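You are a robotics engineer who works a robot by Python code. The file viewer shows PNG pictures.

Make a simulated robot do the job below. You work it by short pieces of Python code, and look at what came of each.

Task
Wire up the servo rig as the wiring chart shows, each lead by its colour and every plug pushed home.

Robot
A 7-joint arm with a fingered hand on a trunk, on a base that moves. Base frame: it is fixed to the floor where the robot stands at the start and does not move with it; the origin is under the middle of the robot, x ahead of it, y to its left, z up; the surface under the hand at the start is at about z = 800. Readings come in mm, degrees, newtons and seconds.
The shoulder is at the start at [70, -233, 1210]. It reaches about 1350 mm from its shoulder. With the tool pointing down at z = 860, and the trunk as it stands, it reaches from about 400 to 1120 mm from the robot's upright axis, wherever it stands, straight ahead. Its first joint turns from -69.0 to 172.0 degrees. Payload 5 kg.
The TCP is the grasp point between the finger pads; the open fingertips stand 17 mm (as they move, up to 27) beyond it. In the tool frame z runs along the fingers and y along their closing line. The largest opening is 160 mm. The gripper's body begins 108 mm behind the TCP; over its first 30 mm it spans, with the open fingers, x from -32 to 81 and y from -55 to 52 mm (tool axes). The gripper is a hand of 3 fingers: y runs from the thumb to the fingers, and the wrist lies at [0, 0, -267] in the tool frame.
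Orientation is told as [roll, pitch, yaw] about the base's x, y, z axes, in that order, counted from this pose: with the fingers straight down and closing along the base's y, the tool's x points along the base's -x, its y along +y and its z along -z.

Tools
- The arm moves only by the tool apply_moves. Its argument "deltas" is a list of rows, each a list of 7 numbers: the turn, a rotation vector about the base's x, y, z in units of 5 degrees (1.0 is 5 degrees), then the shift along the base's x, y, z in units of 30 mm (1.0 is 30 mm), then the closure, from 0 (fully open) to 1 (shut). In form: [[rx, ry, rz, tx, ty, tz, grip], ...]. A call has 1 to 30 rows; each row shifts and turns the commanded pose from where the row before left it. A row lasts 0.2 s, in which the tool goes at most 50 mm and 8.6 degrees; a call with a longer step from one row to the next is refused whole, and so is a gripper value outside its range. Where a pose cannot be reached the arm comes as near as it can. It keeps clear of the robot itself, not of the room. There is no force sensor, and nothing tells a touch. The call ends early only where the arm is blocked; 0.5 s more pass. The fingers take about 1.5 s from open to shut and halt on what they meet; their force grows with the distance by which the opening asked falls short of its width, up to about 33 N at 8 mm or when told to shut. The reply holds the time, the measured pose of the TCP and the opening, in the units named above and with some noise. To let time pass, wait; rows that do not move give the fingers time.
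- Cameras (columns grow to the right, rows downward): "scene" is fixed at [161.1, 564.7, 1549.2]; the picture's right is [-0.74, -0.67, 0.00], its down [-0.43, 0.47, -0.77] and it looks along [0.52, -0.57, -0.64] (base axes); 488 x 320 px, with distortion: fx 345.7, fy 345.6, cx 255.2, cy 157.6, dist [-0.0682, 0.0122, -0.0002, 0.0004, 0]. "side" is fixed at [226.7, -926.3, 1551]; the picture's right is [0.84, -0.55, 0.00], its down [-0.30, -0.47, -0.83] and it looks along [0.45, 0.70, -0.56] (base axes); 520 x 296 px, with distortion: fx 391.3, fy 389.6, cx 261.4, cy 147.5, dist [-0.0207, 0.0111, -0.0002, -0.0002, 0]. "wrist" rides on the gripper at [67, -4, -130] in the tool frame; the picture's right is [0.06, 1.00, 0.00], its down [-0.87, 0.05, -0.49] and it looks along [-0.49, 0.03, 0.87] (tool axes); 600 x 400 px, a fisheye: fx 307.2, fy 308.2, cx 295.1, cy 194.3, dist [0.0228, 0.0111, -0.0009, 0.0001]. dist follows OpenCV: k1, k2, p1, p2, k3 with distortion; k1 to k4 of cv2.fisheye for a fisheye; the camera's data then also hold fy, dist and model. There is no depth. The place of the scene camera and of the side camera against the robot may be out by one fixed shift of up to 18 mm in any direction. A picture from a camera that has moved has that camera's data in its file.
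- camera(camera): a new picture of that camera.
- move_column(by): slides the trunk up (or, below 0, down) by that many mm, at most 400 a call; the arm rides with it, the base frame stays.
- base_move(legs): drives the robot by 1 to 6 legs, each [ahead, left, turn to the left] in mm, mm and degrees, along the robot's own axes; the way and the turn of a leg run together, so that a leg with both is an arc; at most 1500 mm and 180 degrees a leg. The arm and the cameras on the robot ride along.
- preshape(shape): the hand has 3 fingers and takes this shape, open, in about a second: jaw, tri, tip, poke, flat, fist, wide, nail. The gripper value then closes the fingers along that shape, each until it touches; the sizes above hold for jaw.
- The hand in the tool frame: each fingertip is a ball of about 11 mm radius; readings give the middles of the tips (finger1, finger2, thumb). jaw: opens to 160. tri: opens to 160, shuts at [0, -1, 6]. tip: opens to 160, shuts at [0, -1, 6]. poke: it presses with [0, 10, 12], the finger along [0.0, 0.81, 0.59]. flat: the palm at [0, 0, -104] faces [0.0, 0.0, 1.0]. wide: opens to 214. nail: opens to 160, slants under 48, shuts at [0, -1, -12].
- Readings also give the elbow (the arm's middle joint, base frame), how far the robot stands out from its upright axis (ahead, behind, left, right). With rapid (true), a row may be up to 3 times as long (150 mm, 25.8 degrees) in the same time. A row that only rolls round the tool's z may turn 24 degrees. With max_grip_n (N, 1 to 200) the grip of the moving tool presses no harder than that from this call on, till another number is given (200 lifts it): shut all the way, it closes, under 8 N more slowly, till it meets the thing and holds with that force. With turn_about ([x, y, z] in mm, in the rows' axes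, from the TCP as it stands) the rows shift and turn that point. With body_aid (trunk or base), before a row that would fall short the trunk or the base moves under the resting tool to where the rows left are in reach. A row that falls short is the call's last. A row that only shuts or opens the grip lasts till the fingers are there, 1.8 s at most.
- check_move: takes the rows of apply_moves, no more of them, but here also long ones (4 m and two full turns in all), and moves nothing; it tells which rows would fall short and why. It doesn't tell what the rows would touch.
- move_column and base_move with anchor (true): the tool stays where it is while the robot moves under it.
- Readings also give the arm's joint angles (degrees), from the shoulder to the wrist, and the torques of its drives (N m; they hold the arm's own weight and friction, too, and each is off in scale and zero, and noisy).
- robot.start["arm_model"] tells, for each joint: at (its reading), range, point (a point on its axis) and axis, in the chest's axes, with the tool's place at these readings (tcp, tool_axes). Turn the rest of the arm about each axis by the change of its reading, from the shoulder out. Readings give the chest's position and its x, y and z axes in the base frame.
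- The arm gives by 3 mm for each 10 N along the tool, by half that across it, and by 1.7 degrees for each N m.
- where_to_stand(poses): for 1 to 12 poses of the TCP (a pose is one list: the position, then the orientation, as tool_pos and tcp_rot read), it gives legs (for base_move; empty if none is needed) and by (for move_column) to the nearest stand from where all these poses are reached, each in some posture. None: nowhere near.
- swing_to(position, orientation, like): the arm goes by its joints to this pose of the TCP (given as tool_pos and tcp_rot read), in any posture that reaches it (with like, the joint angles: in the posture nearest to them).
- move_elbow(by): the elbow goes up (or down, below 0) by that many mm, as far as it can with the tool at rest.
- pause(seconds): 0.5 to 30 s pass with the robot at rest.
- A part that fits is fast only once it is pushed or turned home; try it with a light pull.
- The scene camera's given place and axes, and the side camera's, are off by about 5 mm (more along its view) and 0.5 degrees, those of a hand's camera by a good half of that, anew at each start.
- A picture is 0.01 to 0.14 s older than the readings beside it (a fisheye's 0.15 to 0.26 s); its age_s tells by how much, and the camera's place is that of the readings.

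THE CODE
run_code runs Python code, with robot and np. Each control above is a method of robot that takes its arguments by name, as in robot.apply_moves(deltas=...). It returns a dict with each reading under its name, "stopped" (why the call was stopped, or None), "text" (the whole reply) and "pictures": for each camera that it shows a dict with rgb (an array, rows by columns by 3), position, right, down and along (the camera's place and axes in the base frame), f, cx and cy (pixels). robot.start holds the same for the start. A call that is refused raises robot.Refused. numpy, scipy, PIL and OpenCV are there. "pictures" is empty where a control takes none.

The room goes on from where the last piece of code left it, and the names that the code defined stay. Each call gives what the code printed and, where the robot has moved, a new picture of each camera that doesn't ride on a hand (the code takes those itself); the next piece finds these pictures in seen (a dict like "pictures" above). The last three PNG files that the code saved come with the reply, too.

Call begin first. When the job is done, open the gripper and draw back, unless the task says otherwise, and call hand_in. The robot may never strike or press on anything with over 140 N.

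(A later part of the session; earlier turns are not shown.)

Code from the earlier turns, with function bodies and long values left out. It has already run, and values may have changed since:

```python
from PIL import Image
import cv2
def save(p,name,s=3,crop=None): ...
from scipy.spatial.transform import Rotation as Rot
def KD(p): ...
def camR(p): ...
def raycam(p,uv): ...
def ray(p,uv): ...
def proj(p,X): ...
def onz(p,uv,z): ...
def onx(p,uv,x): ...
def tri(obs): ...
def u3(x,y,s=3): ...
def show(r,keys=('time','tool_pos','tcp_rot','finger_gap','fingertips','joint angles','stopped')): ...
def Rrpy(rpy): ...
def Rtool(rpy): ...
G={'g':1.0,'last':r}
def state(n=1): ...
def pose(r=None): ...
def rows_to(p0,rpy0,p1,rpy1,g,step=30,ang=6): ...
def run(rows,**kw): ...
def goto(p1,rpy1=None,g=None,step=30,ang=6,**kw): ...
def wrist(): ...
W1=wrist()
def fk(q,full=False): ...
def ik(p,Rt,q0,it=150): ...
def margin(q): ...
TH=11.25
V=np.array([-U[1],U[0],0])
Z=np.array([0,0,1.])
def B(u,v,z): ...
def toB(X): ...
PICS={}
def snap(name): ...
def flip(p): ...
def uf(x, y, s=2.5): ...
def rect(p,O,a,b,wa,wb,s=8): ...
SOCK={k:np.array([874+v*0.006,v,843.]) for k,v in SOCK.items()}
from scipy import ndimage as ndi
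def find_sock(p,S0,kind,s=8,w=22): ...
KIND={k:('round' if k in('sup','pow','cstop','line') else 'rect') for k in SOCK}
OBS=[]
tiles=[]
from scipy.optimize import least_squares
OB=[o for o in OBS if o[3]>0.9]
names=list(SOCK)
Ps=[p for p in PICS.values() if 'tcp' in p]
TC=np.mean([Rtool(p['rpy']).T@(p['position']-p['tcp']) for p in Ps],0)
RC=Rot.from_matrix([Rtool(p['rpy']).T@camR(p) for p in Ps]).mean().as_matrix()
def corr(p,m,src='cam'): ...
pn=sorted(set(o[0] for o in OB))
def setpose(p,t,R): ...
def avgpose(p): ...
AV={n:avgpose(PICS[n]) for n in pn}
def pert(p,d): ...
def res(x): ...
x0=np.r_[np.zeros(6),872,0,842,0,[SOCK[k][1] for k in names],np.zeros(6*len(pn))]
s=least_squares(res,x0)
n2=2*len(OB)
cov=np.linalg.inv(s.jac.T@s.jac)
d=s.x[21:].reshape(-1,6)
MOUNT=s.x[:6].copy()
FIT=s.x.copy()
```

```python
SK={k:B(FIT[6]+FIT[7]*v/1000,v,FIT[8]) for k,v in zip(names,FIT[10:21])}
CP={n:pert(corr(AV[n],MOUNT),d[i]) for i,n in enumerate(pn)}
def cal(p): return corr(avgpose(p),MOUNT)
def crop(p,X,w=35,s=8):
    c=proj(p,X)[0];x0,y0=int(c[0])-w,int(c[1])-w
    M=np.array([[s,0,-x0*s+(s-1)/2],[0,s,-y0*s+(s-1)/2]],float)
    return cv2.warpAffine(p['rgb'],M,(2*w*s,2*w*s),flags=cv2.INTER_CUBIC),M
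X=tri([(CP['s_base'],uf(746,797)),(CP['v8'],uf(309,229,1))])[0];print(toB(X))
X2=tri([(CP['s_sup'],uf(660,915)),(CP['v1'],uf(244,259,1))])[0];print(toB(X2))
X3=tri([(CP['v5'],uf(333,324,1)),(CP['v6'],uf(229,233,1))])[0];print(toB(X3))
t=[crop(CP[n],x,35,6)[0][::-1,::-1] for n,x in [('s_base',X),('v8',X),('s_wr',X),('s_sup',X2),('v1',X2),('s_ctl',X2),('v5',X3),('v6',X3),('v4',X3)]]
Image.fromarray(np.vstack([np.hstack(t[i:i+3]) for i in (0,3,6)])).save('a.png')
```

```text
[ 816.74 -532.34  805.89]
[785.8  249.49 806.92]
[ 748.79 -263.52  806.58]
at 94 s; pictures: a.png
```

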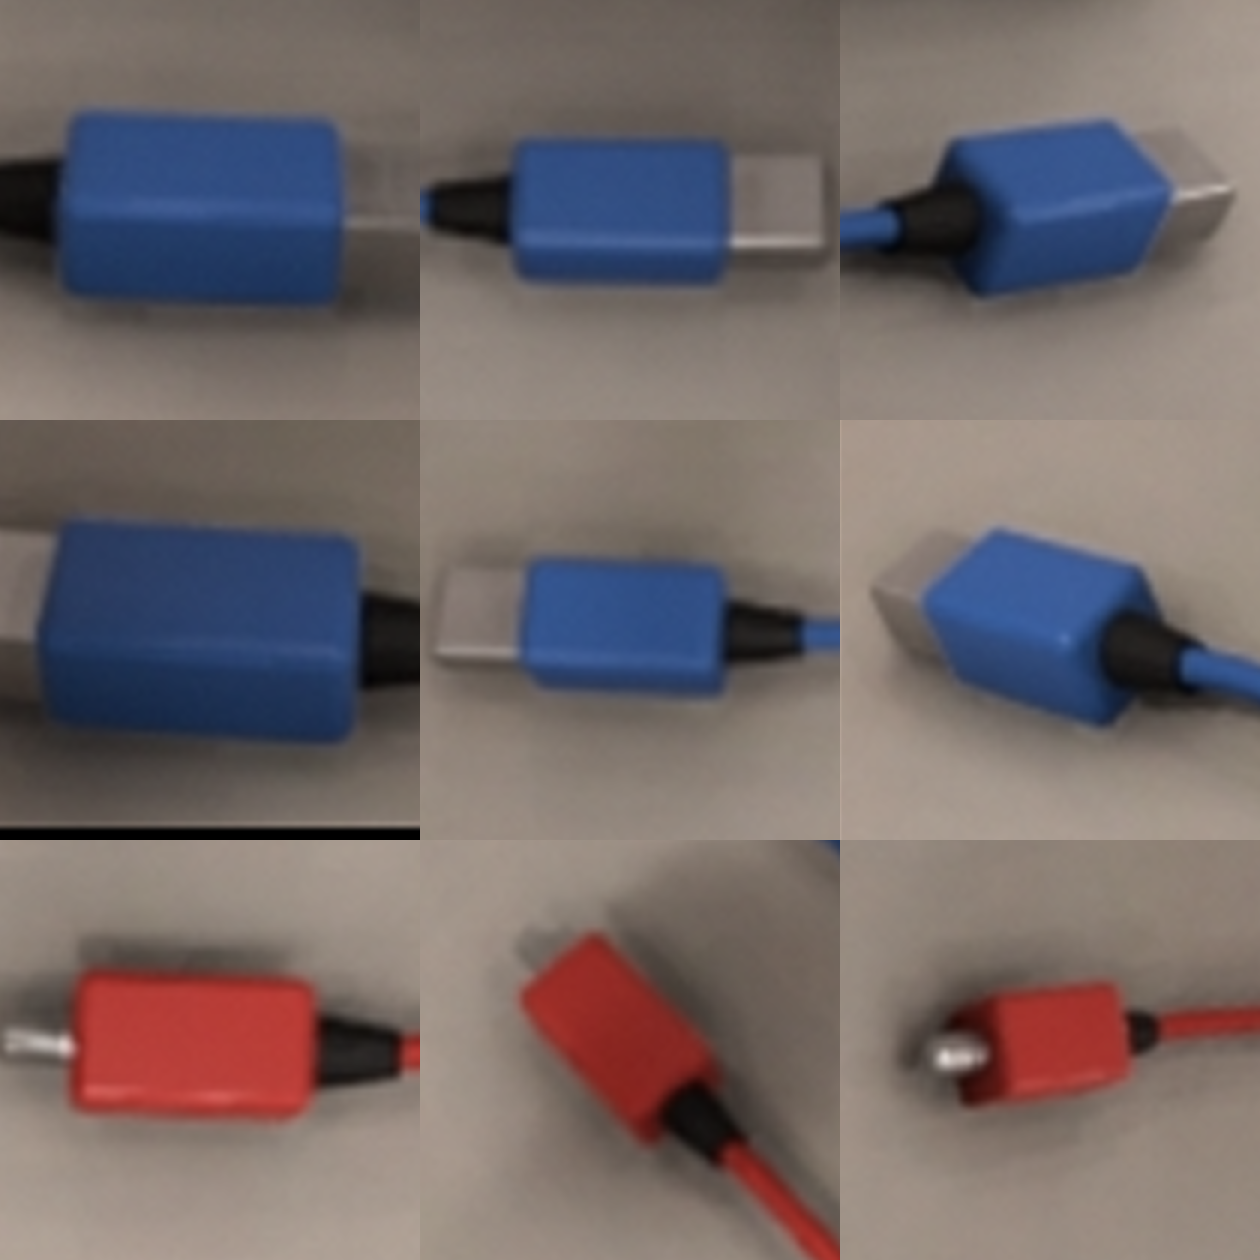

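```python
def colscore(im,col):
    f=im.astype(np.float32);R_,G_,B_=f[...,0],f[...,1],f[...,2]
    if col=='blue': return B_-R_*0.9
    if col=='red': return R_-1.2*G_
    if col=='orange': return R_-1.3*B_
    if col=='green': return G_-0.92*R_
    if col=='black': return 110-f.mean(2)
def contour(p,X,col,w=45,s=4,frac=0.5):
    im,M=crop(p,X,w,s);sc=colscore(im,col);c=w*s
    fg=np.median(sc[c-12:c+12,c-12:c+12]);m=(sc>fg*frac).astype(np.uint8)
    k=cv2.getStructuringElement(cv2.MORPH_ELLIPSE,(5,5));m=cv2.morphologyEx(m,cv2.MORPH_OPEN,k)
    n,lab=cv2.connectedComponents(m);l=np.bincount(lab[c-12:c+12,c-12:c+12].ravel())[1:].argmax()+1
    cs=cv2.findContours((lab==l).astype(np.uint8),cv2.RETR_EXTERNAL,cv2.CHAIN_APPROX_NONE)[0]
    cc=max(cs,key=len).reshape(-1,2).astype(float)
    return ((cc-M[:,2])/s)[::3]
CORN=np.array([[a,b,c] for a in(-1,1) for b in(-1,1) for c in(-1,1)],float)
ANG=np.linspace(0,2*np.pi,180,endpoint=False);DIRS=np.c_[np.cos(ANG),np.sin(ANG)]
def boxdist(p,c,R,dims,pts,rad=1.5):
    P=c+(CORN*(np.array(dims)/2-rad))@R.T
    uv=proj(p,P);rp=rad*p['f']/np.linalg.norm(c-p['position'])*1.03
    h=cv2.convexHull(uv.astype(np.float32),returnPoints=False).ravel();H=uv[h]
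    A=H;Bq=np.roll(H,-1,0);E=Bq-A
    t=np.clip(((pts[:,None]-A)*E).sum(2)/(E*E).sum(1),0,1)
    dd=np.linalg.norm(pts[:,None]-A-t[...,None]*E,axis=2).min(1)
    cr=E[:,0]*(pts[:,None,1]-A[:,1])-E[:,1]*(pts[:,None,0]-A[:,0])
    ins=(cr>0).all(1)|(cr<0).all(1)
    return np.where(ins,-dd,dd)-rp
def Rz(a): return Rot.from_euler('z',a,degrees=True).as_matrix()
for X_,col,vs,yaw in [(X,'blue',['s_base','v8','s_wr','v7'],-80),(X2,'blue',['s_sup','v1','s_ctl','v2','v3'],100),(X3,'red',['v5','v6','v4','W2','s_wr'],100)]:
    cs=[contour(CP[n],X_,col) for n in vs]
    f=lambda x:np.concatenate([boxdist(CP[n],x[:3],Rz(x[3]),x[4:7],c) for n,c in zip(vs,cs)])
    s=least_squares(f,np.r_[X_,yaw,26,16,12],loss='cauchy',f_scale=0.3)
    print(col,toB(s.x[:3]),s.x[3:],np.median(abs(s.fun)))
```

```text
blue [ 816.09 -531.98  806.11] [-76.48  25.14  13.16  12.67] 0.17334361065035786
blue [786.18 249.57 805.88] [103.77  25.08  12.84  13.22] 0.26746976098782405
red [ 748.57 -262.58  806.67] [101.02  24.97  13.92  12.39] 0.21013614124295732
at 94 s; pictures: none, as the robot has not moved
```

```python
r=goto(B(680,-300,1000),[0,0,TH],0.9)
tg=np.array([500,190,1130.]);ori=[0,25,-47]
rows=rows_to(*pose(),tg,ori,0.9,40,7)
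print(robot.check_move(deltas=rows)['text'])
ori=[0,0,-47]
rows=rows_to(*pose(),tg,ori,0.9,40,7)
print(robot.check_move(deltas=rows)['text'])
```

```text
every row is in reach
fingertips at the last pose, as now bent (base frame): [[506.0, 213.0, 1132.0], [524.0, 194.0, 1119.0], [484.0, 175.0, 1126.0]]
every row is in reach
fingertips at the last pose, as now bent (base frame): [[506.0, 213.0, 1125.0], [527.0, 191.0, 1125.0], [486.0, 173.0, 1125.0]]
at 96 s; pictures: scene, side
```

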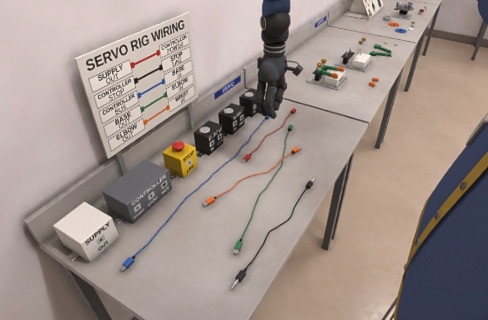

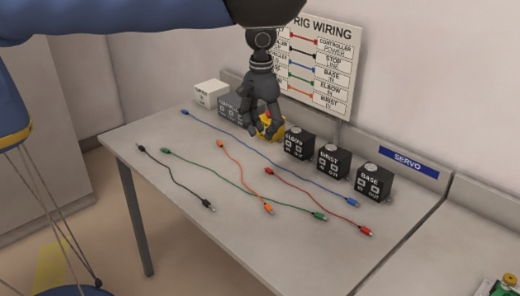

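```python
tg=np.array([470,230,1170.]);ori=[0,35,-47]
rows=rows_to(*pose(),tg,ori,0.92,40,7)
t=robot.check_move(deltas=rows)['text'];print(t)
if t.startswith('every'):
    r=run(rows);show(r);out=[];HP={}
    for sh in ['jaw','nail']:
        robot.preshape(shape=sh);r=run([[0,0,0,0,0,0,0.92]]);show(r,('finger_gap','fingertips'))
        p=snap('h_'+sh);sp=robot.camera(camera='scene')['pictures']['scene'];Rt=Rtool(p['rpy'])
        sp=dict(sp);sp['position']=sp['position']+np.array([-12,-18,18])
        a=rect(sp,p['tcp']+Rt@[0,0,-50],Rt[:,1],Rt[:,2],130,100,3)
        b=rect(cal(p),p['tcp']+Rt@[15,0,-50],Rt[:,1],Rt[:,2],130,100,3)
        out.append(np.hstack([a,b]))
    im=(255*(np.vstack(out)/255.)**0.6).astype(np.uint8)
    Image.fromarray(im).save('a.png')
    save((255*(np.hstack([flip(PICS['h_jaw'])[120:300,180:440],flip(PICS['h_nail'])[120:300,180:440]])/255.)**0.6).astype(np.uint8),'b.png',3)
```

```text
every row is in reach
fingertips at the last pose, as now bent (base frame): [[475.0, 254.0, 1175.0], [492.0, 236.0, 1158.0], [453.0, 216.0, 1167.0]]
{'time': 99.7, 'tool_pos': [472.4, 230.3, 1168.3], 'tcp_rot': [0.2, 35.1, -47.0], 'finger_gap': 12.0, 'fingertips': [[14.9, 16.4, 5.8], [-15.0, 16.0, 6.2], [-0.1, -18.2, 5.2]], 'joint angles': [102.2, 43.8, -95.2, 133.9, -53.7, 24.7, 157.9], 'stopped': None}
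{'finger_gap': 12.4, 'fingertips': [[15.5, 16.5, 6.3], [-14.8, 15.7, 5.8], [0.5, -18.7, 5.4]]}
{'finger_gap': 12.3, 'fingertips': [[15.3, 15.2, -12.0], [-14.8, 15.4, -11.9], [0.5, -17.9, -14.0]]}
at 110 s; pictures: scene, side, a.png, b.png
```

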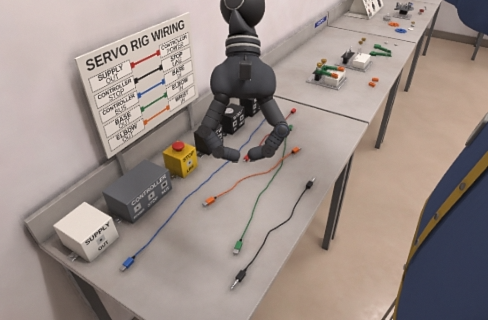

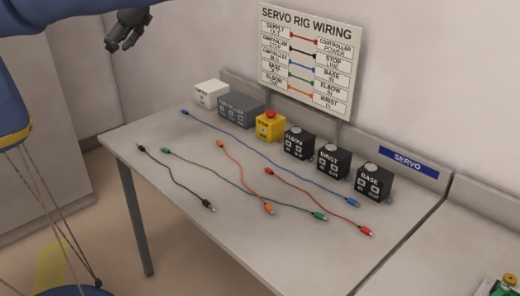

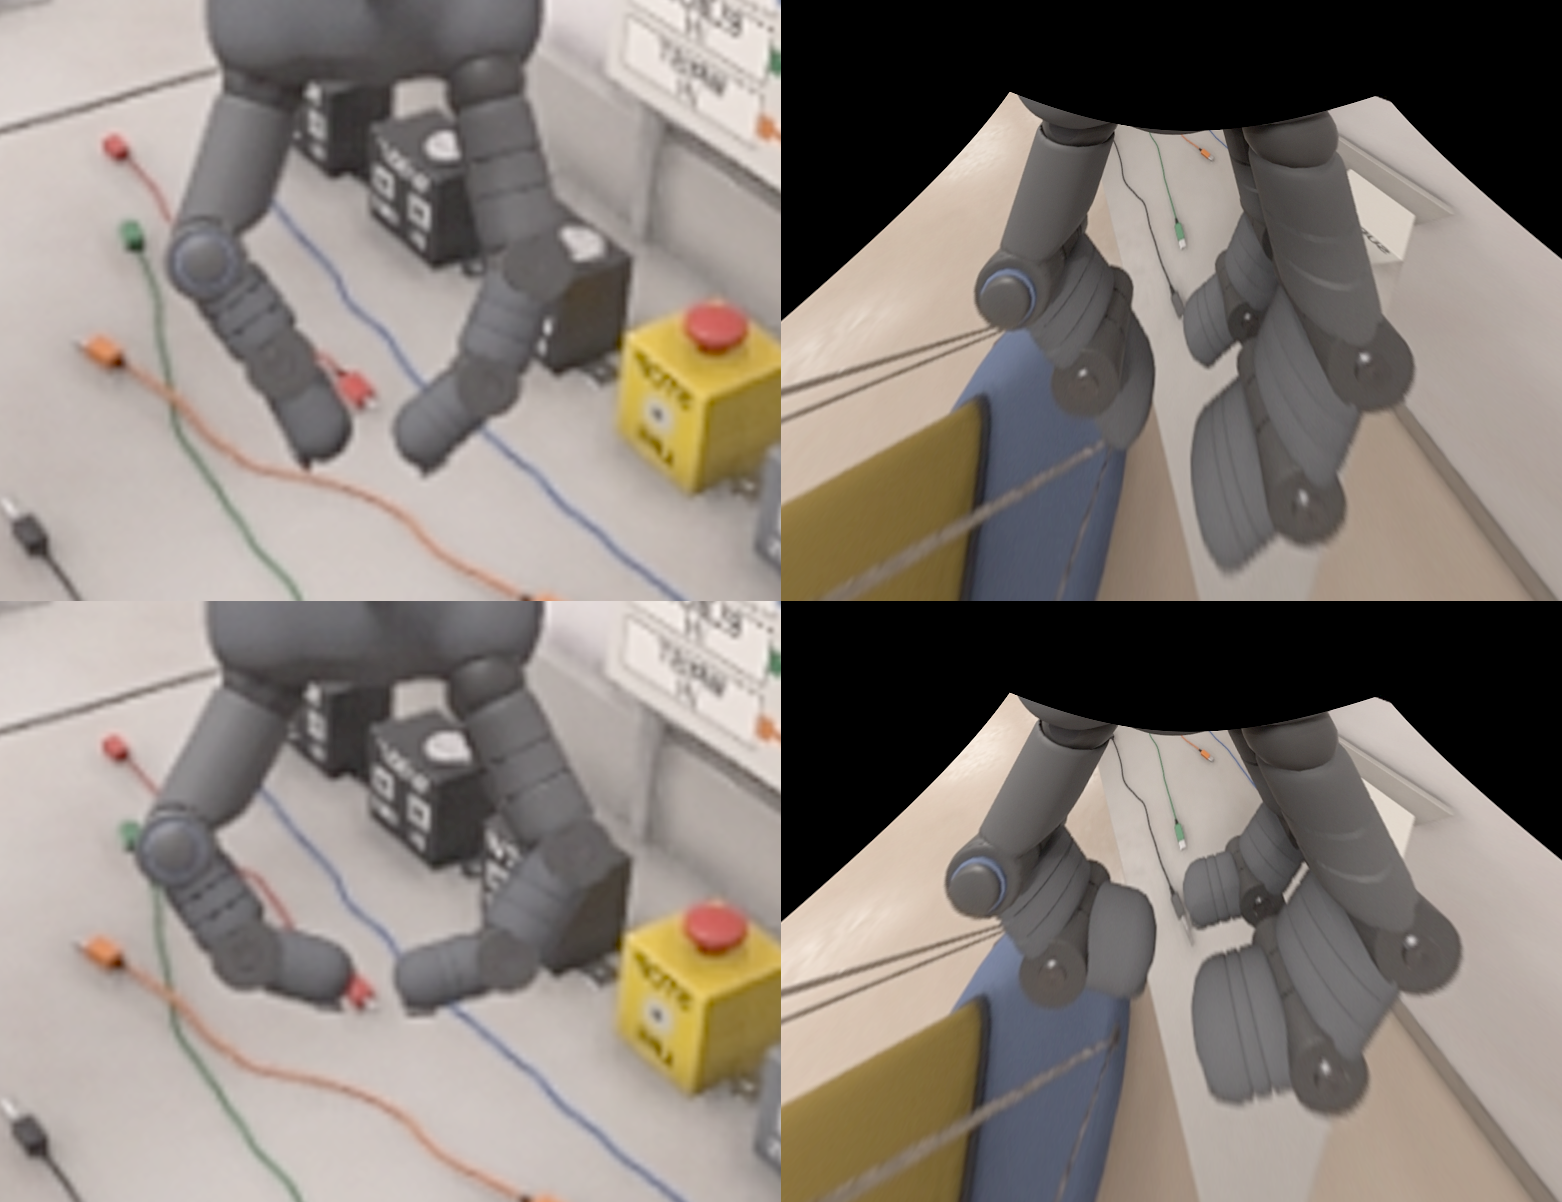

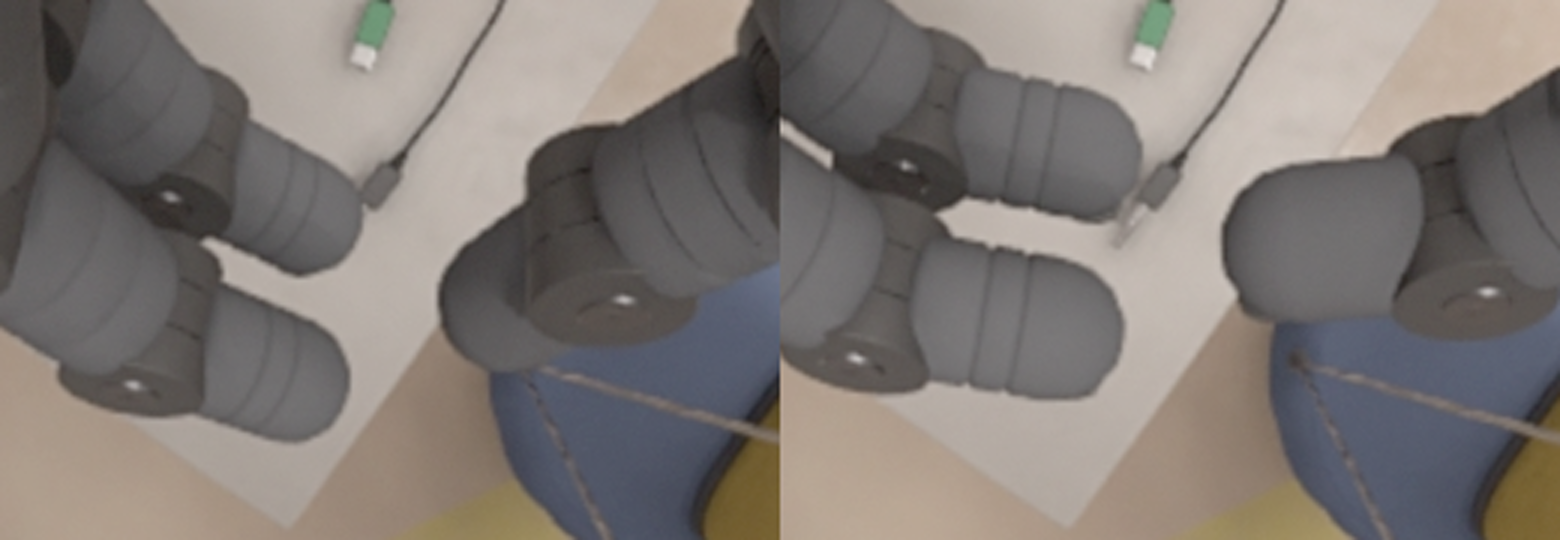

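```python
r=robot.preshape(shape='jaw');G['last']=r
r=goto(B(680,190,1000),[0,0,TH],0.84)
r=goto(B(700,200,850),[0,0,112],0.84,ang=8);show(r)
CMD={'p':pose()[0].copy(),'R':Rrpy(pose()[1])}
def rpy_of(R): return Rot.from_matrix(R).as_euler('xyz',degrees=True)
def mv(p1=None,rpy1=None,g=None,d=None,step=30,ang=6,extra=0,**kw):
    p0=CMD['p'];r0=rpy_of(CMD['R'])
    if p1 is None: p1=p0+(np.array(d,float) if d is not None else 0)
    if rpy1 is None: rpy1=r0
    if g is None: g=G['g']
    rows=rows_to(p0,r0,p1,rpy1,g,step,ang)+[[0,0,0,0,0,0,g]]*extra
    r=run(rows,**kw);CMD['p']=np.array(p1,float);CMD['R']=Rrpy(rpy1)
    if r['stopped']: CMD['p']=pose()[0].copy();CMD['R']=Rrpy(pose()[1]);print(r['text'])
    return r
def rep(r=None,tag=''):
    r=r or G['last']
    print(tag,'cmd',toB(CMD['p']),'err',toB(np.array(r['tool_pos'])-CMD['p']),'rot',r['tcp_rot'],'gap',r['finger_gap'],'tq',r['joint torques'])
for z in [835,828,825,823,821,820,819,818,817,816]:
    r=mv(B(700,200,z),[0,0,112],step=8);rep(r);print('      ',r['fingertips'])
```

```text
{'time': 116.8, 'tool_pos': [647.2, 332.3, 849.2], 'tcp_rot': [0.4, 0.1, 112.0], 'finger_gap': 26.1, 'fingertips': [[14.8, 22.4, 6.4], [-15.5, 22.8, 6.4], [-0.3, -24.3, 5.5]], 'joint angles': [100.4, 5.3, -129.6, 102.1, -50.5, 2.8, -6.8], 'stopped': None}
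 cmd [700. 200. 835.] err [-0.29 -0.27  0.  ] rot [-0.1, -0.1, 112.1] gap 26.1 tq [45.78, 5.41, 16.29, -5.28, 0.83, 0.61, -0.8]
       [[14.8, 22.4, 6.4], [-15.5, 22.8, 6.4], [-0.3, -24.3, 5.5]]
 cmd [700. 200. 828.] err [-0.19 -0.29 -0.1 ] rot [-0.1, -0.2, 112.1] gap 26.1 tq [47.19, 4.41, 17.22, -3.79, 0.66, 0.55, -0.81]
       [[14.8, 22.4, 6.4], [-15.5, 22.8, 6.4], [-0.3, -24.3, 5.5]]
 cmd [700. 200. 825.] err [-0.05 -0.62 -0.1 ] rot [-0.1, -0.1, 112.1] gap 26.1 tq [47.82, 4.87, 17.78, -3.78, 0.72, 0.42, -0.78]
       [[14.8, 22.4, 6.4], [-15.5, 22.8, 6.4], [-0.3, -24.3, 5.5]]
 cmd [700. 200. 823.] err [-1.43  1.69 -0.3 ] rot [-0.1, -0.1, 112.1] gap 26.1 tq [46.48, 5.32, 17.27, -4.39, 0.84, 0.38, -0.76]
       [[14.8, 22.4, 6.4], [-15.5, 22.8, 6.4], [-0.3, -24.3, 5.5]]
 cmd [700. 200. 821.] err [ 0.04 -0.13  0.7 ] rot [-0.1, -0.1, 112.1] gap 26.1 tq [47.04, 4.99, 16.75, -4.5, 0.79, 0.56, -0.79]
       [[14.8, 22.4, 6.4], [-15.5, 22.8, 6.4], [-0.3, -24.3, 5.5]]
 cmd [700. 200. 820.] err [-1.41  0.77  1.4 ] rot [-0.1, -0.1, 112.1] gap 26.1 tq [46.53, 3.83, 17.29, -4.6, 0.62, 0.44, -0.75]
       [[14.8, 22.4, 6.4], [-15.5, 22.8, 6.4], [-0.3, -24.3, 5.5]]
 cmd [700. 200. 819.] err [0.18 0.56 1.3 ] rot [-0.1, -0.1, 112.1] gap 26.1 tq [46.6, 4.69, 16.61, -5.06, 0.84, 0.59, -0.89]
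       [[14.8, 22.4, 6.4], [-15.5, 22.8, 6.4], [-0.3, -24.3, 5.5]]
 cmd [700. 200. 818.] err [0.4  0.61 0.9 ] rot [-0.1, -0.1, 112.1] gap 26.1 tq [46.78, 5.27, 17.3, -3.95, 0.79, 0.41, -0.74]
       [[14.8, 22.4, 6.4], [-15.5, 22.8, 6.4], [-0.3, -24.3, 5.5]]
 cmd [700. 200. 817.] err [-0.06  0.91  1.8 ] rot [-0.2, -0.1, 112.1] gap 26.2 tq [44.04, 4.19, 16.25, -2.68, 0.94, 0.6, -0.8]
       [[14.8, 22.4, 6.4], [-15.5, 22.8, 6.4], [0.4, -25.1, 4.8]]
 cmd [700. 200. 816.] err [-0.08  0.81  2.7 ] rot [-0.3, -0.2, 112.0] gap 26.6 tq [42.7, 5.15, 15.11, -4.01, 0.8, 0.67, -0.79]
       [[14.8, 22.4, 6.4], [-15.5, 22.8, 6.4], [0.4, -25.1, 4.8]]
at 123 s; pictures: scene, side
```

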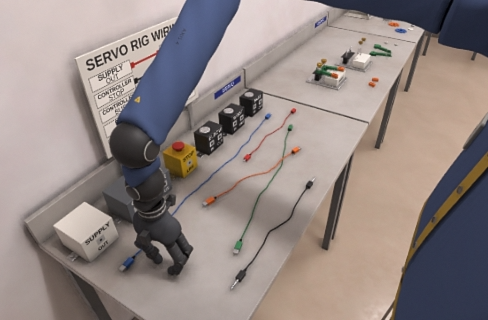

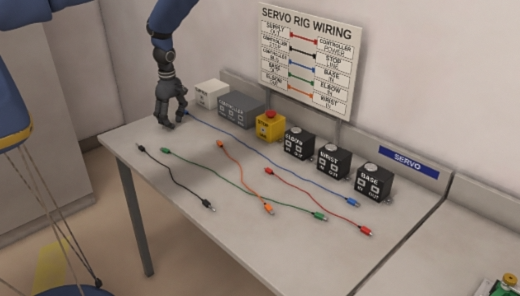

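```python
r=mv(d=[0,0,30]);
def dirv(yaw): return np.array([np.cos(np.radians(yaw)),np.sin(np.radians(yaw)),0])
def grasp_pose(c,yaw,af=-8,dl=10):
    ta=12.5+af-(15*np.cos(np.radians(dl))-15.4*np.sin(np.radians(dl)))
    p=np.array(c)+ta*dirv(yaw)-0.3*dirv(yaw+90);p[2]=818.8
    return p,[0,0,yaw+dl]
DIM=(25.0,13.2,12.8)
def locate(p,c0,yaw0,col,z=806.1,draw=None,frac=0.5):
    cs=contour(p,c0,col,frac=frac)
    f=lambda x:boxdist(p,np.r_[x[:2],z],Rz(x[2]),DIM,cs)
    s=least_squares(f,np.r_[c0[:2],yaw0],loss='cauchy',f_scale=1.0)
    s=least_squares(f,s.x,loss='cauchy',f_scale=0.3)
    return np.r_[s.x[:2],z],s.x[2],np.median(abs(s.fun))
EDG=[(i,j) for i in range(8) for j in range(i) if np.abs(CORN[i]-CORN[j]).sum()==2]
def drawbox(im,M,p,c,R,dims,col=(255,255,0)):
    uv=proj(p,c+(CORN*np.array(dims)/2)@R.T)*M[0,0]+M[:,2]
    for i,j in EDG: cv2.line(im,tuple(np.round(uv[i]*8).astype(int).tolist()),tuple(np.round(uv[j]*8).astype(int).tolist()),col,1,cv2.LINE_AA,3)
def gam(im,g=0.7): return (255*(im/255.)**g).astype(np.uint8)
c0=B(786.18,249.57,806);y0=103.77
gp,go=grasp_pose(c0,y0)
r=mv(gp+[0,0,25],go,0.83);rep()
p=cal(snap('t'));c,y,e=locate(p,c0,y0,'blue');print(toB(c),y,e)
im,M=crop(p,c,90,5);im=gam(im);drawbox(im,M,p,c,Rz(y),DIM);Image.fromarray(im[::-1,::-1]).save('a.png')
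```

```text
cmd [786.81 241.99 843.8 ] err [0.69 0.33 0.9 ] rot [0.2, -0.4, 113.5] gap 26.7 tq [49.89, 3.81, 16.86, -6.09, 0.72, 0.9, -0.93]
[786.17 249.29 806.1 ] 101.47421457263277 0.522231727808881
at 125 s; pictures: scene, side, a.png
```

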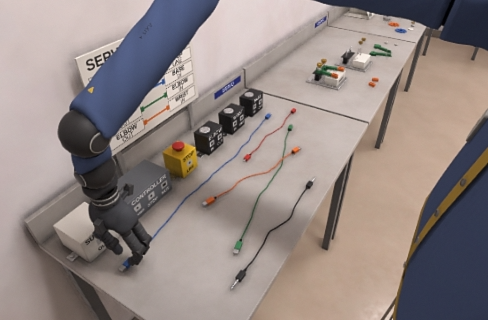

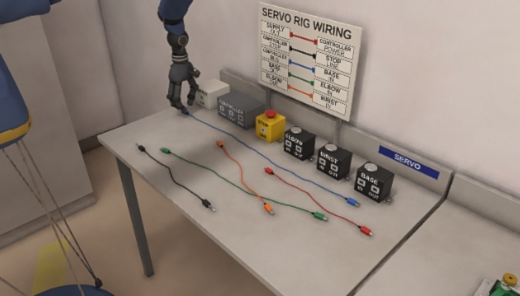

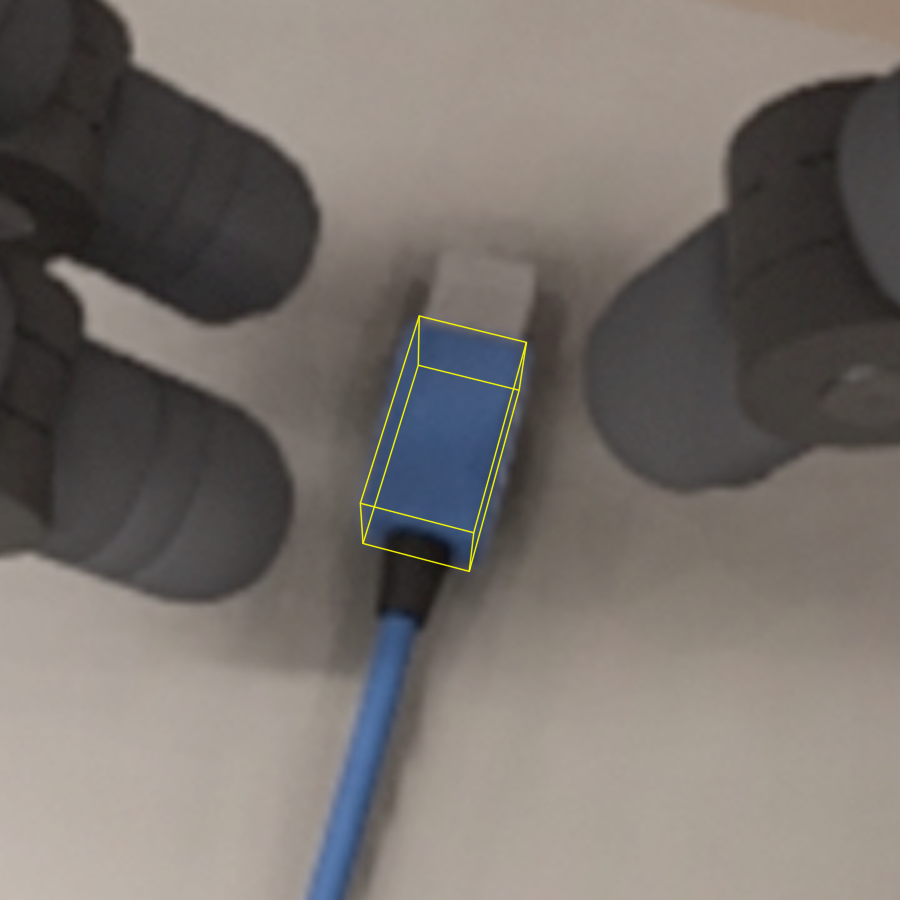

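```python
pt=p
vs=[CP[n] for n in ['s_sup','v1','s_ctl','v2','v3']]+[pt]
cs=[contour(q,c0,'blue') for q in vs]
def f(x):
    off=x[7:].reshape(-1,3)
    return np.r_[np.concatenate([boxdist(q,x[:3]+off[i],Rz(x[3]),x[4:7],c) for i,(q,c) in enumerate(zip(vs,cs))]),x[7:]*1.0]
s=least_squares(f,np.r_[c0,103,25,14,12,np.zeros(18)],loss='cauchy',f_scale=0.3);print(toB(s.x[:3]),s.x[3:],np.median(abs(s.fun)))
c=s.x[:3];y=s.x[3]
def topview(p,c,yaw,dz,s=12,wa=45,wb=15):
    im=gam(rect(p,c+[0,0,dz],dirv(yaw),-dirv(yaw+90),wa,wb,s))
    for a in range(-wa,wa+1,5):
        cv2.line(im,(int((a+wa)*s),0),(int((a+wa)*s),12),(255,255,0),1);cv2.putText(im,str(a),(int((a+wa)*s)-8,26),0,0.4,(255,255,0),1)
    for b in range(-wb,wb+1,5): cv2.line(im,(0,int((b+wb)*s)),(12,int((b+wb)*s)),(255,255,0),1)
    return im
Image.fromarray(np.vstack([topview(pt,c+s.x[-3:],y,4),topview(pt,c+s.x[-3:],y,0),topview(CP['v1'],c,y,0),topview(CP['v5'],B(748.57,-262.58,806.3),101,0)])).save('a.png')
im=gam(rect(CP['s_sup'],c+dirv(y+90)*6,dirv(y),-Z,45,15,12));Image.fromarray(im).save('b.png')
```

```text
[783.57 245.15 815.5 ] [103.52  23.07  13.03  10.96  -6.76   1.4    1.21  -1.08   2.57  -0.01  -3.39  -8.52  -0.11   0.58   0.11  -3.33  -0.03  -1.14   0.03   3.75  -0.13
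   2.4 ] 0.15287472945105973
at 125 s; pictures: a.png, b.png
```

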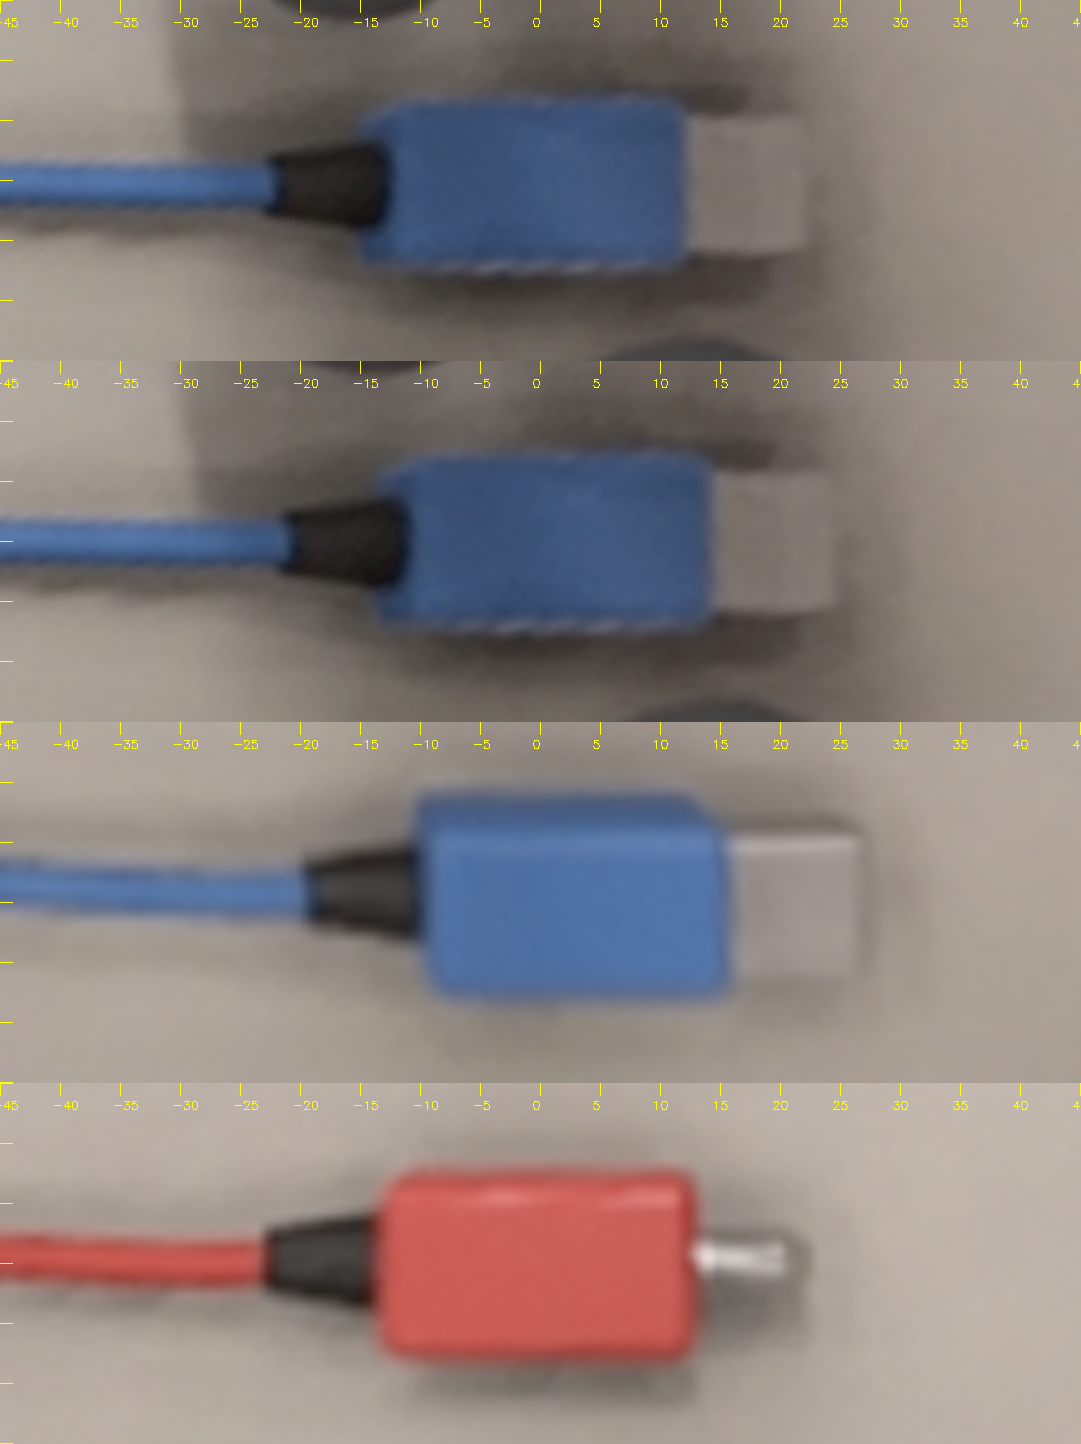

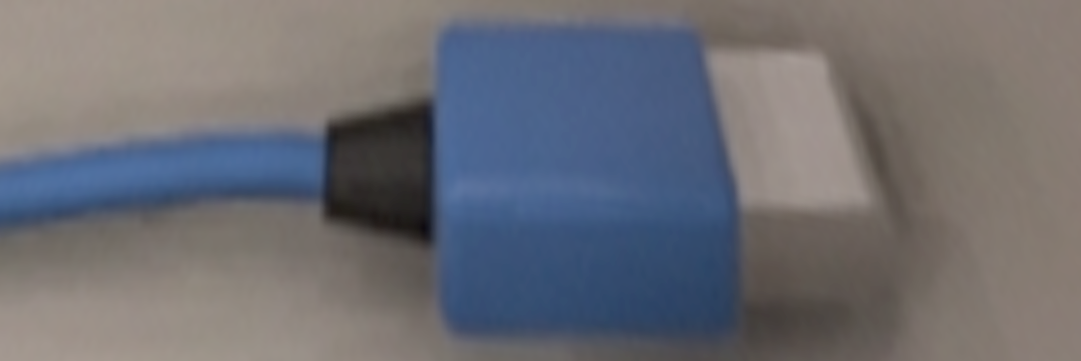

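```python
def rob(e,k=0.3): return np.sign(e)*k*np.sqrt(np.log1p((e/k)**2))
for X_,col,vs,yaw in [(c0,'blue',[CP[n] for n in ['s_sup','v1','s_ctl','v2','v3']]+[pt],103),(X,'blue',[CP[n] for n in ['s_base','v8','s_wr','v7']],-76),(X3,'red',[CP[n] for n in ['v5','v6','v4','W2','s_wr']],101)]:
    cs=[contour(q,X_,col) for q in vs]
    def f(x):
        off=x[8:].reshape(-1,3)
        return np.r_[np.concatenate([rob(boxdist(q,x[:3]+off[i],Rz(x[3]),x[4:7],c)-x[7]) for i,(q,c) in enumerate(zip(vs,cs))]),x[8:]*4.0]
    s=least_squares(f,np.r_[X_,yaw,25,14,12,0,np.zeros(3*len(vs))]);print(toB(s.x[:3]),s.x[3:],np.median(abs(s.fun)))
    if X_ is c0: c=s.x[:3];y=s.x[3];off=s.x[8:].reshape(-1,3)
Image.fromarray(np.vstack([topview(pt,c+off[-1],y,4),topview(pt,c+off[-1],y,0),topview(CP['v1'],c+off[1],y,4),topview(CP['v1'],c+off[1],y,0)])).save('a.png')
im=gam(rect(CP['s_sup'],c+off[0]+dirv(y+90)*6,dirv(y),-Z,45,15,12));Image.fromarray(im).save('b.png')
```

```text
[785.96 249.75 806.53] [103.41  26.28  15.5   12.61  -1.42  -0.22  -0.3   -0.23   0.02   0.13   0.01  -0.11   0.09   0.1   -0.01   0.11   0.1    0.1    0.16   0.14   0.22
  -0.19  -0.13] 0.1732410982820389
[ 815.94 -532.    806.39] [-76.45  25.28  13.57  12.52  -0.18  -0.11   0.01  -0.12   0.04   0.05   0.02  -0.02  -0.08   0.07   0.09   0.03   0.03] 0.12439806533509906
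[ 748.59 -262.52  806.98] [100.85  25.41  14.63  12.3   -0.54  -0.15   0.01   0.01   0.02   0.05   0.02   0.06  -0.03   0.06   0.17   0.03   0.02  -0.1   -0.06  -0.11] 0.16556271379647156
at 125 s; pictures: a.png, b.png
```

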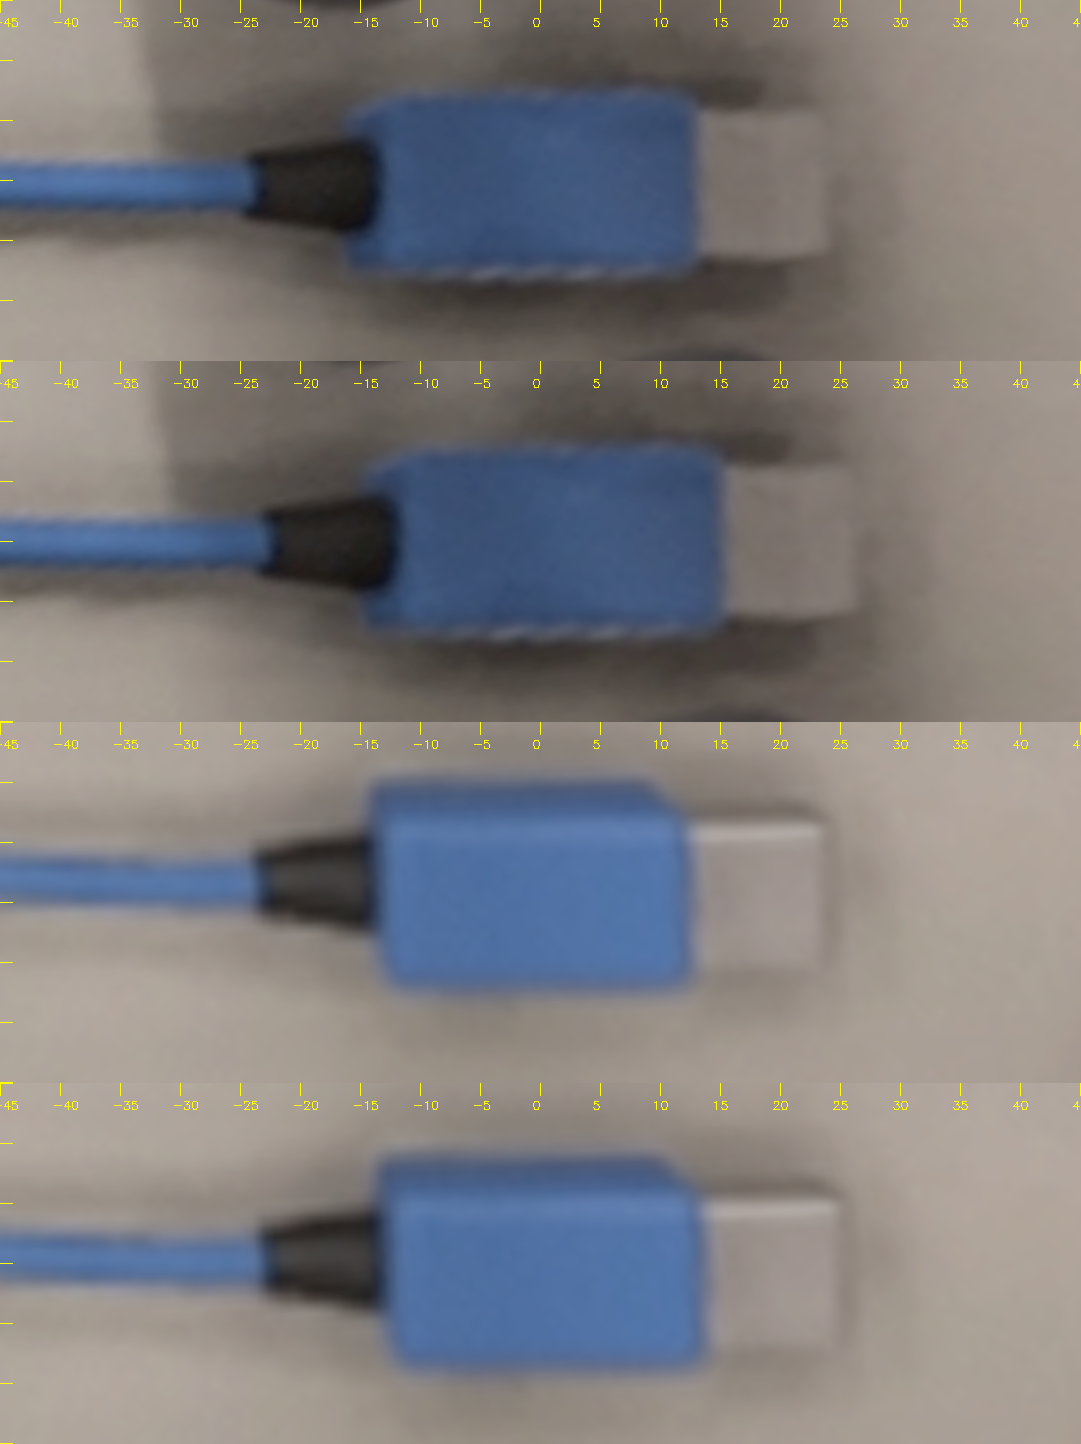

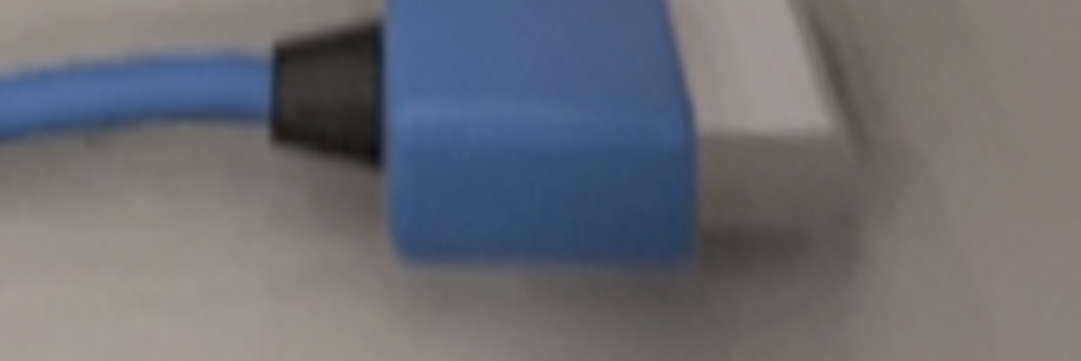

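```python
DIM=(25.0,14.0,12.0)
gp,go=grasp_pose(B(786.0,249.7,806.4),103.4)
r=mv(gp+[0,0,8],go);r=mv(gp+[0,0,-0.5],go,step=5);rep()
pa=cal(snap('pre'))
r=mv(g=1.0,max_grip_n=8);rep();print(r['fingertips'])
pb=cal(snap('post'));print(G['last']['fingertips'],G['last']['finger_gap'])
def handview(p,w=80,s=5):
    return crop(p,p['tcp']+Rtool(p['rpy'])@[-5,0,10],w,s)
Image.fromarray(np.hstack([gam(handview(q)[0])[::-1,::-1] for q in (pa,pb)])).save('a.png')
```

```text
cmd [786.58 242.12 818.3 ] err [-1.47 -0.55  0.9 ] rot [-0.1, -0.2, 113.5] gap 27.1 tq [49.49, 5.1, 16.11, -7.58, 0.85, 0.46, -0.8]
 cmd [786.58 242.12 818.3 ] err [ 0.02 -0.74  0.7 ] rot [-0.1, -0.3, 113.5] gap 9.9 tq [49.26, 4.18, 16.07, -6.97, 0.87, 0.65, -0.81]
[[15.0, 15.2, 5.4], [-15.2, 15.4, 6.8], [0.1, -17.7, 5.3]]
[[15.0, 15.2, 5.4], [-15.1, 13.6, 7.4], [0.1, -15.8, 5.2]] 8.3
at 130 s; pictures: scene, side, a.png
```

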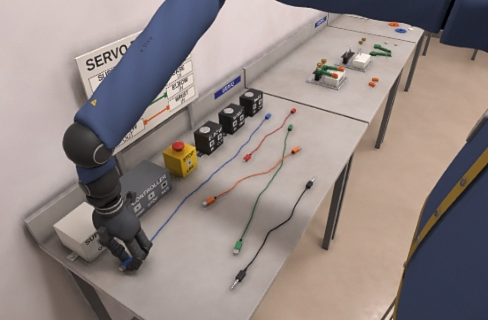

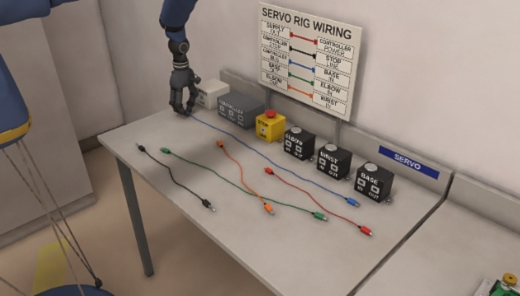

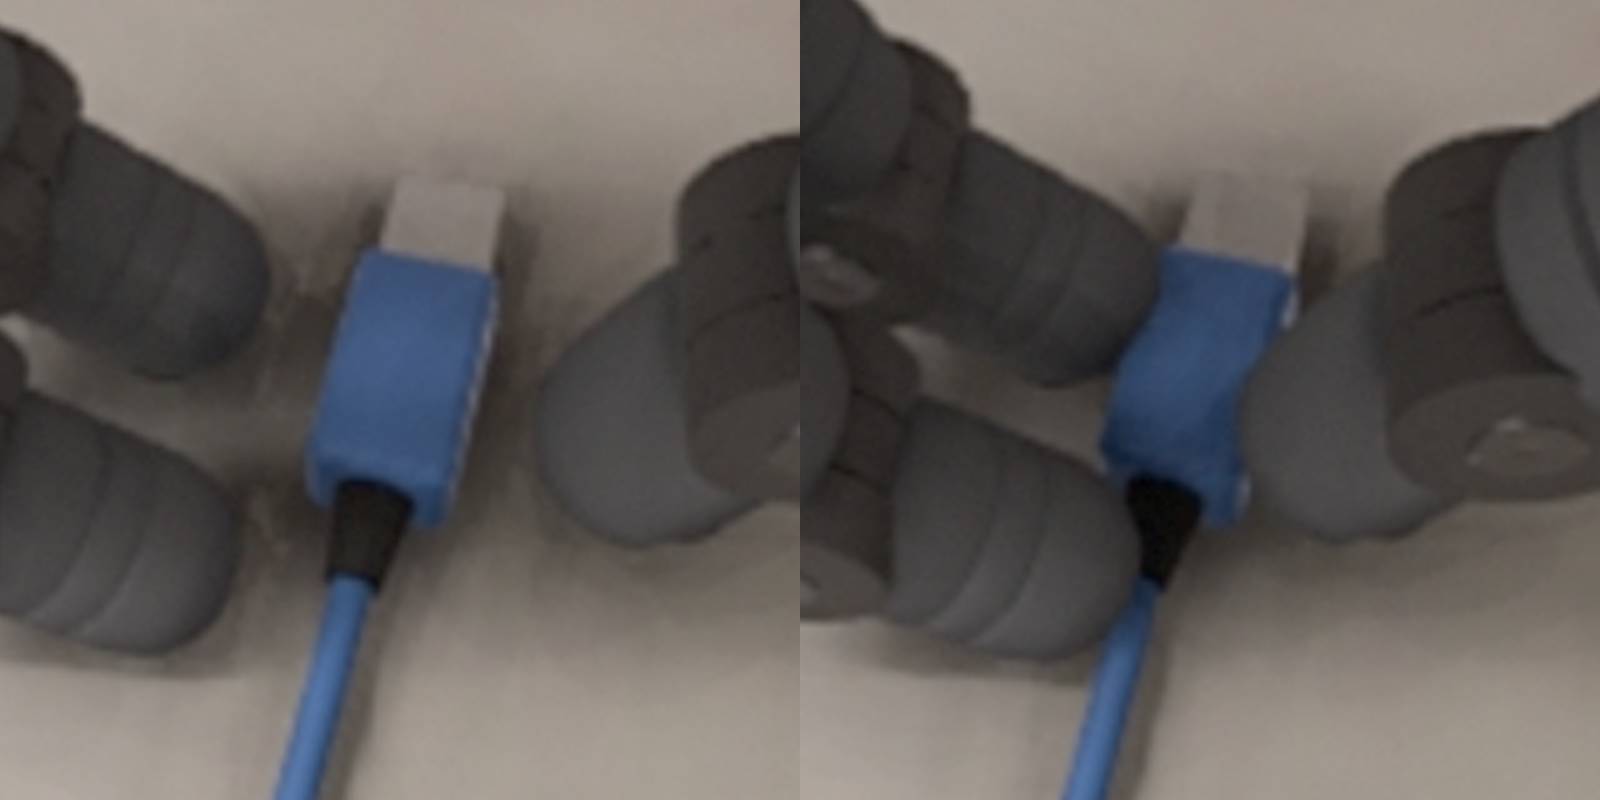

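```python
out=[gam(handview(pb,60,4)[0])[::-1,::-1]]
for dz in [6,30]:
    r=mv(d=[0,0,dz],step=6);rep();p=cal(snap('t'));print(G['last']['fingertips'],G['last']['finger_gap'])
    out.append(gam(handview(p,60,4)[0])[::-1,::-1])
Image.fromarray(np.hstack(out)).save('a.png')
```

```text
cmd [786.58 242.12 824.3 ] err [-1.24  0.63 -0.3 ] rot [-0.2, -0.3, 113.5] gap 8.2 tq [50.07, 5.19, 17.0, -6.88, 0.75, 0.5, -0.69]
[[15.8, 13.6, 5.5], [-15.1, 13.6, 7.4], [0.1, -15.8, 5.2]] 8.2
 cmd [786.58 242.12 854.3 ] err [-0.14  1.54  1.7 ] rot [-0.2, -0.3, 113.5] gap 8.7 tq [49.72, 6.0, 17.01, -6.45, 0.81, 0.7, -0.82]
[[14.7, 13.6, 5.0], [-15.1, 13.6, 7.4], [0.1, -15.8, 5.2]] 8.6
at 139 s; pictures: scene, side, a.png
```

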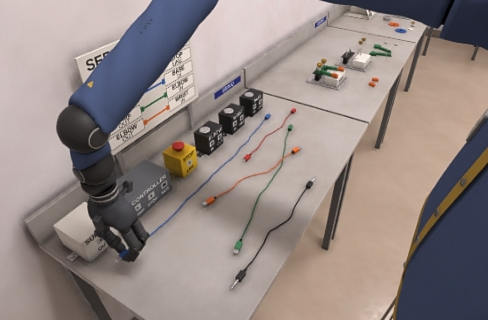

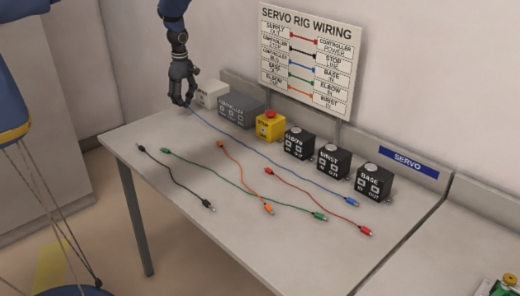

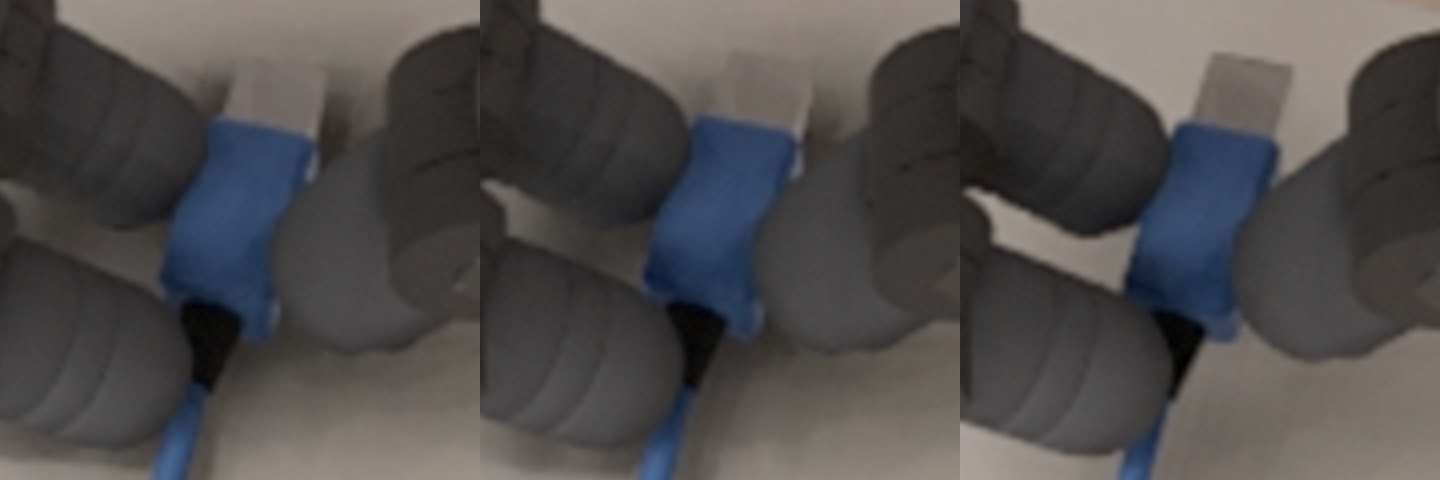

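```python
p1=p
p2=cal(snap('t'));print(G['last']['time'],G['last']['fingertips'],G['last']['finger_gap'])
# camera in the tool frame (calibrated)
_p={'position':TC.copy(),'f':p['f'],'fy':p['fy'],'cx':p['cx'],'cy':p['cy'],'dist':p['dist'],'model':'fisheye'}
_p['right'],_p['down'],_p['along']=RC.T
CT=corr(_p,MOUNT)
def intool(p): q=dict(CT);q['rgb']=p['rgb'];q['tips']=p.get('tips');return q
def hv(p,w=60,s=6): return crop(intool(p),np.array([-5,0,10.]),w,s)
Image.fromarray(np.hstack([gam(hv(q,50,5)[0])[::-1,::-1] for q in (pb,p1,p2)])).save('a.png')
```

```text
139.1 [[14.7, 13.6, 5.0], [-15.1, 13.6, 7.4], [0.1, -15.8, 5.2]] 8.6
at 139 s; pictures: scene, side, a.png
```

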